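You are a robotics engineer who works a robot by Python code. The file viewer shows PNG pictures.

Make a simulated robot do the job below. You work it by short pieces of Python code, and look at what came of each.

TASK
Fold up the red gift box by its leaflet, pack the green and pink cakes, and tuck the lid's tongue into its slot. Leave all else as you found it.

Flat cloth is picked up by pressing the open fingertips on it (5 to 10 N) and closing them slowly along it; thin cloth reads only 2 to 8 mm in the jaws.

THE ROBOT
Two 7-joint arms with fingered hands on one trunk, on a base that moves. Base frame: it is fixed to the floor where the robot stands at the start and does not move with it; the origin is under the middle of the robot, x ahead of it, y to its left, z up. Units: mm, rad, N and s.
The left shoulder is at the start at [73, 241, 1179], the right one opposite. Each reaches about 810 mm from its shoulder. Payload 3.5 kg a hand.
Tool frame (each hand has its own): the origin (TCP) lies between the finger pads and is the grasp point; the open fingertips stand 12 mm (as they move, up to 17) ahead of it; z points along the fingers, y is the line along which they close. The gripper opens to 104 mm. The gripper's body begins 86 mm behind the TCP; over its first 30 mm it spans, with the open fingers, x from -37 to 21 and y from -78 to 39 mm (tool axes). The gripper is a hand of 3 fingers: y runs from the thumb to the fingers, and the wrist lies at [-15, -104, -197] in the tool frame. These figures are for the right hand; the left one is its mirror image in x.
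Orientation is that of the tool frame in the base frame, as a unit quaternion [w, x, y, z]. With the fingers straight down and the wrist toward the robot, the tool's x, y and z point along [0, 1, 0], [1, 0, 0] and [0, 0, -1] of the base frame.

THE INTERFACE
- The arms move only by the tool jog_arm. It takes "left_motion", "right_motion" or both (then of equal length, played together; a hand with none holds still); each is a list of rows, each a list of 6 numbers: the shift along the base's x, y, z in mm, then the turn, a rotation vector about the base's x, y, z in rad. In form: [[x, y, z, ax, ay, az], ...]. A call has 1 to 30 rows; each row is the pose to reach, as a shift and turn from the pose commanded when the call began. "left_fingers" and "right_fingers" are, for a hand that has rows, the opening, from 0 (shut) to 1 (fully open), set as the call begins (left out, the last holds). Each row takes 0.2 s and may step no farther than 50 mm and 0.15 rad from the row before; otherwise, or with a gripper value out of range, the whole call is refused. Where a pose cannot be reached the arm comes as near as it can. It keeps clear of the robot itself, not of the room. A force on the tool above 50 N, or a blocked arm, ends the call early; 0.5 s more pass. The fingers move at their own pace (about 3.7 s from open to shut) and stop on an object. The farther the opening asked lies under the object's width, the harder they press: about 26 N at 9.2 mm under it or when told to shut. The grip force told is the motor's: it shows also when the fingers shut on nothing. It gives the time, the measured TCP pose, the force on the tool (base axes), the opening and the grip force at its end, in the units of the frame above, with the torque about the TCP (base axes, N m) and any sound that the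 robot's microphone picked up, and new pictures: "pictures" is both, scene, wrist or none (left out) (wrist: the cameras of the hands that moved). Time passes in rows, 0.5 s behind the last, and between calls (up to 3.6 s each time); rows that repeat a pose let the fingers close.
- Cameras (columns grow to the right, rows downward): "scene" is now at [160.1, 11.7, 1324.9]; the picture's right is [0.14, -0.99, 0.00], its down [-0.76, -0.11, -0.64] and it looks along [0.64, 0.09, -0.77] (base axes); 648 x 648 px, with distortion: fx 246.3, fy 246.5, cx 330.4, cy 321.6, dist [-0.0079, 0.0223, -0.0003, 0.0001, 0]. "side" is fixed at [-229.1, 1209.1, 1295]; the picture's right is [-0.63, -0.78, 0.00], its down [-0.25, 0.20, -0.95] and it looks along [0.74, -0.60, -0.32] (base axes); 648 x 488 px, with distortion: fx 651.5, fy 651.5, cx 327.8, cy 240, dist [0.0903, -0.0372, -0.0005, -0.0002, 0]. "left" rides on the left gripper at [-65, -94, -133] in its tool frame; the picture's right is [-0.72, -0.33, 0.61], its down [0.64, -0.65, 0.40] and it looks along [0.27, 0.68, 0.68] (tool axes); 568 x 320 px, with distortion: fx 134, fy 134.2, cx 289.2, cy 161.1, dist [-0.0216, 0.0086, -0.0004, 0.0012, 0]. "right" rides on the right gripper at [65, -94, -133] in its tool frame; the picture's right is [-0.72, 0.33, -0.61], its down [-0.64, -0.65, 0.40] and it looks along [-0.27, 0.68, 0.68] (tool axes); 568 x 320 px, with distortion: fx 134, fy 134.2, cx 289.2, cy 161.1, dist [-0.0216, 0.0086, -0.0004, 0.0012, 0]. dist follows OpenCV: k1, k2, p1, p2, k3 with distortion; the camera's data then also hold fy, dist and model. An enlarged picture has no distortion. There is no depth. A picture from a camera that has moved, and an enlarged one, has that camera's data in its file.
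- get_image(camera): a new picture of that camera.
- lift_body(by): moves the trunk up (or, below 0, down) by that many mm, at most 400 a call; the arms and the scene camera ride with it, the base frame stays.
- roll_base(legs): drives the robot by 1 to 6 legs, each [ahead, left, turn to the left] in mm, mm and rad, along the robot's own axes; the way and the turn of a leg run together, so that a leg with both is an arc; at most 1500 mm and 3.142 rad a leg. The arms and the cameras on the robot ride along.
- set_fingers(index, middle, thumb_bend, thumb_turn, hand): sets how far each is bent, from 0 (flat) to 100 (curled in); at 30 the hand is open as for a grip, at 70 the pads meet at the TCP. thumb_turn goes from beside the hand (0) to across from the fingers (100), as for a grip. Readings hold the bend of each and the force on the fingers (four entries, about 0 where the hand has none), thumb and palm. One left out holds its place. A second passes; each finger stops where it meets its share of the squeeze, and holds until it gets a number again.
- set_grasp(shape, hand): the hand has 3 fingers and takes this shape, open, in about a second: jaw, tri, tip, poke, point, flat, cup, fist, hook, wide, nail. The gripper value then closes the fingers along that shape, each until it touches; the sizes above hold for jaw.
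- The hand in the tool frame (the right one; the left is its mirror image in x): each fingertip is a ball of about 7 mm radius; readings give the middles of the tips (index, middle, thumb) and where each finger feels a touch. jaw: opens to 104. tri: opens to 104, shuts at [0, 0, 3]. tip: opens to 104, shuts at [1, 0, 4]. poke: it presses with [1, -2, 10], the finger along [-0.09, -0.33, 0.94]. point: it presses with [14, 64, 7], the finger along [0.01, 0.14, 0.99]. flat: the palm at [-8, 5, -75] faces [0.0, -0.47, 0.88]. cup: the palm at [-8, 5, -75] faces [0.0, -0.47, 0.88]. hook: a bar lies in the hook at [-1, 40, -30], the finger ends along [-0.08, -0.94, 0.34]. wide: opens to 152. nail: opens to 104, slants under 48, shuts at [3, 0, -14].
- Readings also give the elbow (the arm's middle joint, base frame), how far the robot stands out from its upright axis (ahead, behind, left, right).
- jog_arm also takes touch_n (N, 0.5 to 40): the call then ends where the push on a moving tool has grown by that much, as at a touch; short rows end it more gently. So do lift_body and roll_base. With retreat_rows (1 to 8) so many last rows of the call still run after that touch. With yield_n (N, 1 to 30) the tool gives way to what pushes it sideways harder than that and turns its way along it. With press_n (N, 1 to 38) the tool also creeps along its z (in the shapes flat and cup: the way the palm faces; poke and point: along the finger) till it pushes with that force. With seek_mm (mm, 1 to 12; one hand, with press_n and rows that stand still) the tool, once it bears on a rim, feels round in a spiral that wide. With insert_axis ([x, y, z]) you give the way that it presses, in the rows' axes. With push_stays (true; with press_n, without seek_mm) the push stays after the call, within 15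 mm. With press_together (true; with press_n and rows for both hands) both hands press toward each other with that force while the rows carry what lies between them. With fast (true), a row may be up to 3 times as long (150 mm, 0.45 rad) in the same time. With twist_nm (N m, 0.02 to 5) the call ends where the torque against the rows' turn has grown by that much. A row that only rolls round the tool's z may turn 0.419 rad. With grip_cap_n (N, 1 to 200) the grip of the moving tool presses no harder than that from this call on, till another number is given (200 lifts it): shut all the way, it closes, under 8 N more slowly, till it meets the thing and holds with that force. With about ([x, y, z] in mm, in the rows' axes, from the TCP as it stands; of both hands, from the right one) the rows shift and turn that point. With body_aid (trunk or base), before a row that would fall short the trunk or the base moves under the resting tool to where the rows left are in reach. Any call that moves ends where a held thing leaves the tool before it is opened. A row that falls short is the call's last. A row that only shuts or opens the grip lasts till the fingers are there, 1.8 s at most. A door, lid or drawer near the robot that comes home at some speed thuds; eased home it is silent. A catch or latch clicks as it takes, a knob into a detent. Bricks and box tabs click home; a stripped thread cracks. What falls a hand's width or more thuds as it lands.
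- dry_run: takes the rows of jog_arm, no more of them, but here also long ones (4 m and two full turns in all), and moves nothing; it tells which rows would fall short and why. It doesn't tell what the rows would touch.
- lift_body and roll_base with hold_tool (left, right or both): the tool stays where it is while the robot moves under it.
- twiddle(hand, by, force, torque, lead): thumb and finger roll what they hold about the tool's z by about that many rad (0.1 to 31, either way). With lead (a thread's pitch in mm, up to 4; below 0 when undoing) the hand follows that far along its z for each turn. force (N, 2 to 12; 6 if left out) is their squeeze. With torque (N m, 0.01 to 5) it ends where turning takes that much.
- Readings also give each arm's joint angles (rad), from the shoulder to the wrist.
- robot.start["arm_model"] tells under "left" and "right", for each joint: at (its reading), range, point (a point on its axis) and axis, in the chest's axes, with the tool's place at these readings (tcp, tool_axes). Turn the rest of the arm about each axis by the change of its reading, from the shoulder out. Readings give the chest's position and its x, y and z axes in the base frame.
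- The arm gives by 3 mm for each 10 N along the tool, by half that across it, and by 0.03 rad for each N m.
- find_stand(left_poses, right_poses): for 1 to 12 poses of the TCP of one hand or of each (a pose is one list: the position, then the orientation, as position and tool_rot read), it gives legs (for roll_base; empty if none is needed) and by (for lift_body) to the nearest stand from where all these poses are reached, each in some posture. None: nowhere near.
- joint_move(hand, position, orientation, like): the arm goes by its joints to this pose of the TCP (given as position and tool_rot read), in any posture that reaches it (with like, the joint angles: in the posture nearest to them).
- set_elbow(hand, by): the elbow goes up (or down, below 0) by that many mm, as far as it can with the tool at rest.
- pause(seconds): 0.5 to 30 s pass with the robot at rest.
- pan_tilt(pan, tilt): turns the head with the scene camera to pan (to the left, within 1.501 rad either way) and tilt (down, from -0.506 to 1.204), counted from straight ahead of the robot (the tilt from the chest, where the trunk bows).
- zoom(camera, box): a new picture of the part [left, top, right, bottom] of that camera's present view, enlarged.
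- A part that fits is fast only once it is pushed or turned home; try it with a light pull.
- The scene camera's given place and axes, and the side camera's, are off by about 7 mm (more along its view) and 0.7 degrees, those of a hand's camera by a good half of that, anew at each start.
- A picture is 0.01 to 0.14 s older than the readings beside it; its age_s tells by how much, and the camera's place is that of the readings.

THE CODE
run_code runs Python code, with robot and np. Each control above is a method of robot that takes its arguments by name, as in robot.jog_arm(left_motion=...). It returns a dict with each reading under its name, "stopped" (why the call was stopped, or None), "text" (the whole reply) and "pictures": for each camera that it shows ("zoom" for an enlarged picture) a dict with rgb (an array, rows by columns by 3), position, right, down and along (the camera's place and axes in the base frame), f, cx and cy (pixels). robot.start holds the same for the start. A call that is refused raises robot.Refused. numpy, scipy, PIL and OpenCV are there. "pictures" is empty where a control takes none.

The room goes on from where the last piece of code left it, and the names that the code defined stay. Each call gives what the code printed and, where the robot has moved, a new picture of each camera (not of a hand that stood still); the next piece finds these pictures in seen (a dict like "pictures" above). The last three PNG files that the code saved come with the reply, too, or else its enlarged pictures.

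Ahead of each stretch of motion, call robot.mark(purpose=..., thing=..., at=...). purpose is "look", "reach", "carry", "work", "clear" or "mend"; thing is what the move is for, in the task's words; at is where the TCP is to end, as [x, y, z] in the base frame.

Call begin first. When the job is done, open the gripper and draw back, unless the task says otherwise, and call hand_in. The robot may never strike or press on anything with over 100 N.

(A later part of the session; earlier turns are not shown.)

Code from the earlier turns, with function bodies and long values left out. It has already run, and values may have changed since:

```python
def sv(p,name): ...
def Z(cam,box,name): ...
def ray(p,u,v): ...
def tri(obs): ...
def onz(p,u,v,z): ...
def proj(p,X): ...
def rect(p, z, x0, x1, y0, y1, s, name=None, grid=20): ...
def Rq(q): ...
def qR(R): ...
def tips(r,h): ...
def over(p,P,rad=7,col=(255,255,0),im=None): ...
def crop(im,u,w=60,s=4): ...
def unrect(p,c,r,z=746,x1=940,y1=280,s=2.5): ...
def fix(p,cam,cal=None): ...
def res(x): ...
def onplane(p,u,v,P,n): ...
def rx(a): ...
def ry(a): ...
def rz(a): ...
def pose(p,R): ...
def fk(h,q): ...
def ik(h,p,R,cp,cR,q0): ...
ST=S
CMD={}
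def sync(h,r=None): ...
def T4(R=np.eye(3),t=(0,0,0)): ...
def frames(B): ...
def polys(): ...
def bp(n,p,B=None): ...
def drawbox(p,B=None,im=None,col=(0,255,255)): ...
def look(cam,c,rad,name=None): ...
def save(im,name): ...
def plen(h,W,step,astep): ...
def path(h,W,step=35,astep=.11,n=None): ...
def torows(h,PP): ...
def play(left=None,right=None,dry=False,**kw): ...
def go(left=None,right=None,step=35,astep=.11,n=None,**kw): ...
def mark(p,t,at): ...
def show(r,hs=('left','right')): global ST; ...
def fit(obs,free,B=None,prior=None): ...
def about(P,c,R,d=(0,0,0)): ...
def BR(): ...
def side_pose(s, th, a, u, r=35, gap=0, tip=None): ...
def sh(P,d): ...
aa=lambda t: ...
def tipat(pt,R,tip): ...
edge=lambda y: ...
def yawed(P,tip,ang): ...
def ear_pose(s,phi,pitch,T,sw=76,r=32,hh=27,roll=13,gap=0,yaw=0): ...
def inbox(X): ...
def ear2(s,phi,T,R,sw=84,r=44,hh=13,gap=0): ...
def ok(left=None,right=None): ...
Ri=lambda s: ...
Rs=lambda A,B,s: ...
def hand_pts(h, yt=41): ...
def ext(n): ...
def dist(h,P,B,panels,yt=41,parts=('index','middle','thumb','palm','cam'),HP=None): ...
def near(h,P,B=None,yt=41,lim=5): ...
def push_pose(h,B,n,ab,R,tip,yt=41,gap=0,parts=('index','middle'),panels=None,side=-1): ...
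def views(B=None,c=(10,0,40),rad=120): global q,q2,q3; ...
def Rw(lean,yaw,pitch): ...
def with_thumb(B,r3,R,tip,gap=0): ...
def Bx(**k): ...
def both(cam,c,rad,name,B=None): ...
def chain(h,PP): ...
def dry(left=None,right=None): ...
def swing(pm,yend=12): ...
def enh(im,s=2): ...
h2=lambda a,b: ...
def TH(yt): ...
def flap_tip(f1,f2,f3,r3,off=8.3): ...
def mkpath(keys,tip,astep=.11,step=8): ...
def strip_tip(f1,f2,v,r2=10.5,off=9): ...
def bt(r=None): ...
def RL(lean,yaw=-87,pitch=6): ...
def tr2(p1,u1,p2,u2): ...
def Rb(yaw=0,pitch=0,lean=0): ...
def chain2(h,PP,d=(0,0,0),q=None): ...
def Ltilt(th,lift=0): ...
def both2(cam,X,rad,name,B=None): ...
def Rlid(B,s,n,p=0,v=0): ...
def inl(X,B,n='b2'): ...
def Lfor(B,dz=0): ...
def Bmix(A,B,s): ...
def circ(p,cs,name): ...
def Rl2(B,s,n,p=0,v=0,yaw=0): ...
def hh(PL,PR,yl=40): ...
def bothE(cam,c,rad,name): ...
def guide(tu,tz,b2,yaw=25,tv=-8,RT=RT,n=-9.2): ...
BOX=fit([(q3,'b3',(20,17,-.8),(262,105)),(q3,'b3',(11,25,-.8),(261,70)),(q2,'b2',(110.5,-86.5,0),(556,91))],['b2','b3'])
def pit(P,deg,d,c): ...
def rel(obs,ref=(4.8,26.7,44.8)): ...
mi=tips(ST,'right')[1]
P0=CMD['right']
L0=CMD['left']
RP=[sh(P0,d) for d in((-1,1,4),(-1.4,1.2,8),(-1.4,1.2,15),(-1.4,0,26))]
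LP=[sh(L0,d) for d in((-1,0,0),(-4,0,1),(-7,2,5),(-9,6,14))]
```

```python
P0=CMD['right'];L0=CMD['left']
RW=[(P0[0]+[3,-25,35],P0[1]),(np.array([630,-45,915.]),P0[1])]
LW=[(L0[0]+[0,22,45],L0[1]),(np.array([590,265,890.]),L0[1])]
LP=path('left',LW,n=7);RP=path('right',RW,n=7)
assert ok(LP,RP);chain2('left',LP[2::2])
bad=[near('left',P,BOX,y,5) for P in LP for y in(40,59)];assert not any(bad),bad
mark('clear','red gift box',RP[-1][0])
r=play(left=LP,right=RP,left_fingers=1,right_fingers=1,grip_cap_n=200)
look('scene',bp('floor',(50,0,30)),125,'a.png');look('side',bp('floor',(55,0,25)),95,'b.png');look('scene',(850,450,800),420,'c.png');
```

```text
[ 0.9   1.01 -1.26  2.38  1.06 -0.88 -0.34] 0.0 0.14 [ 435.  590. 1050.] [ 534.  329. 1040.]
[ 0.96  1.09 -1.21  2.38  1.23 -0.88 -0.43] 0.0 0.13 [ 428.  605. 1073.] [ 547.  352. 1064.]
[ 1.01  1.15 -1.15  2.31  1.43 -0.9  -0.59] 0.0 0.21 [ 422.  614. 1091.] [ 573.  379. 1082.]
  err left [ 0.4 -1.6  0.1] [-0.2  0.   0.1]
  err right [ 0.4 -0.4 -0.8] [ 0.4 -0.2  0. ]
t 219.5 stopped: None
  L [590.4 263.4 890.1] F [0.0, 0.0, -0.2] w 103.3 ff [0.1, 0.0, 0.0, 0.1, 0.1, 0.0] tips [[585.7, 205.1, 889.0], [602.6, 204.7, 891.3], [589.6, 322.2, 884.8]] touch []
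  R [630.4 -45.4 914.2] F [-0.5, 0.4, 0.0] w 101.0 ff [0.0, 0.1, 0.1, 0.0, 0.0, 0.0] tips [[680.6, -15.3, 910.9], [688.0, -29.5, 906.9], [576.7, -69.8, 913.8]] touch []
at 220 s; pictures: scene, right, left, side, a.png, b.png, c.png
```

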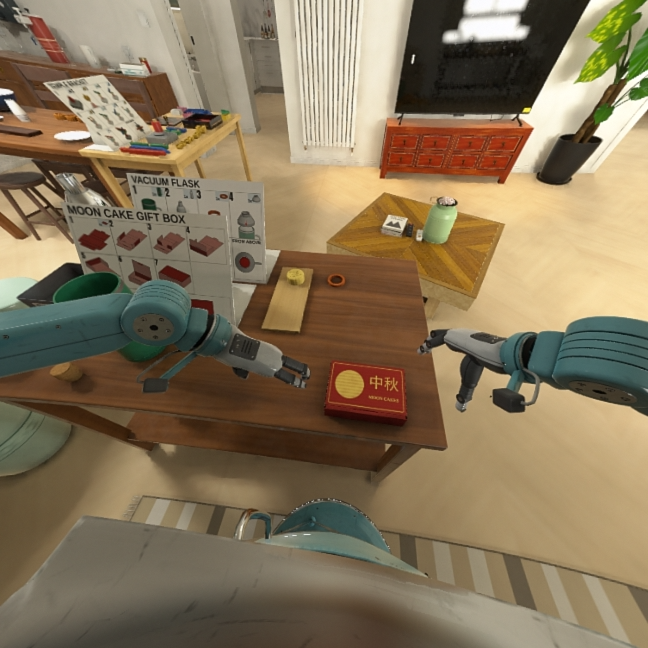

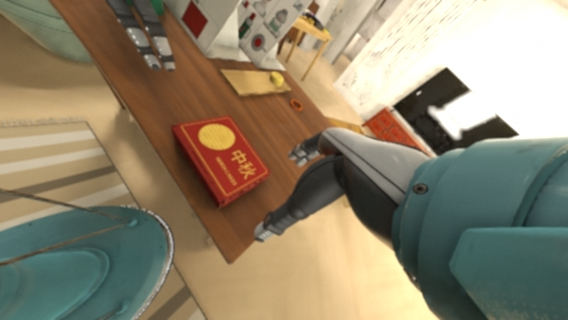

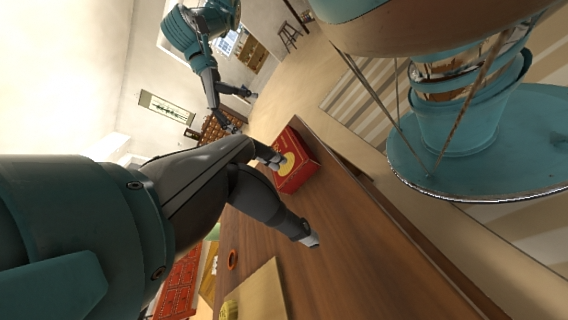

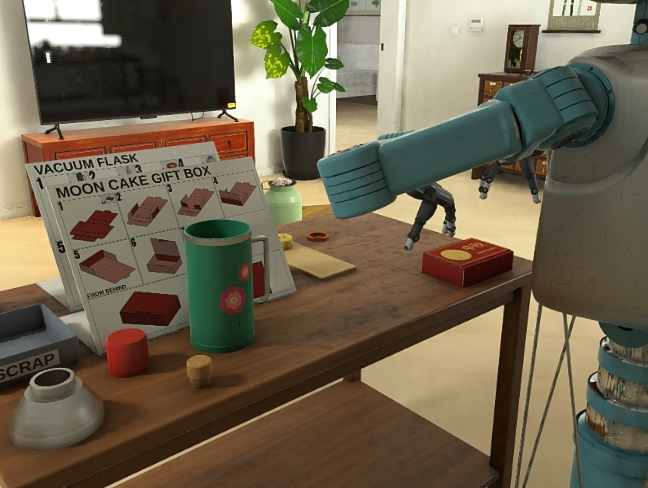

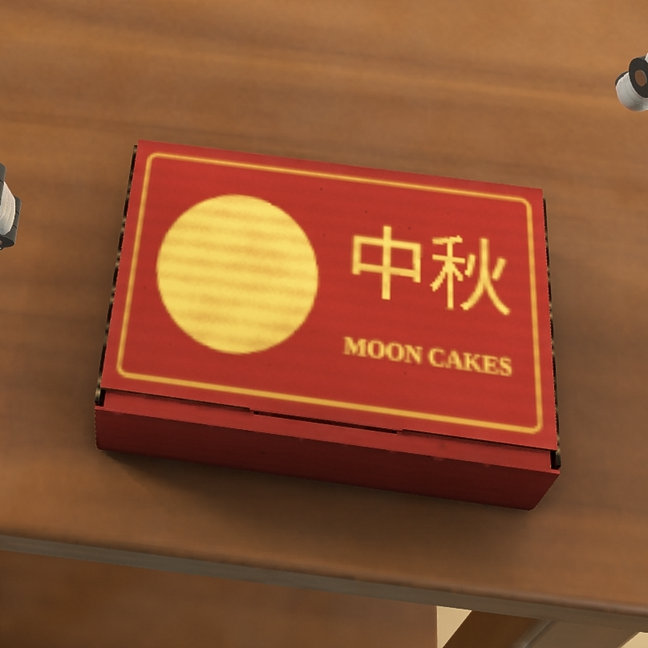

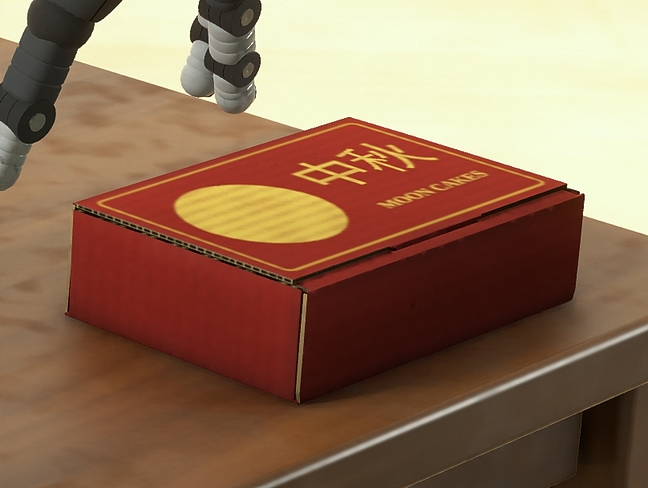

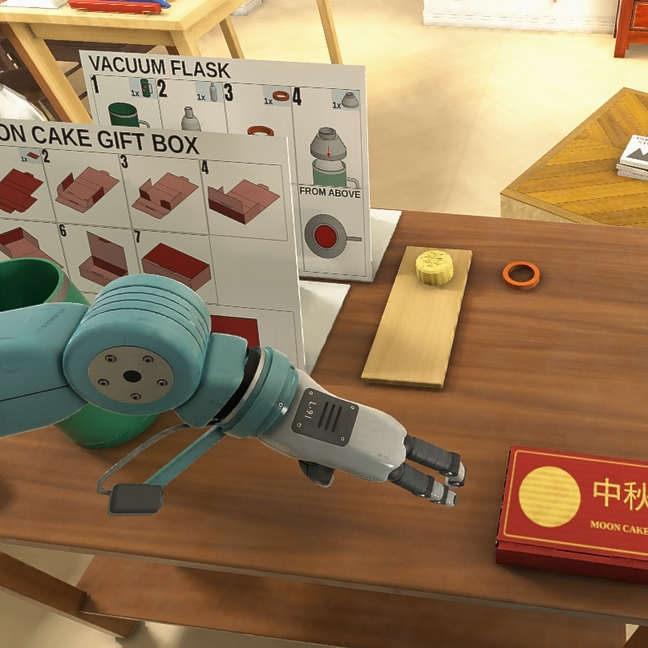

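Request:
hand_in()

```text
Handed in.
```

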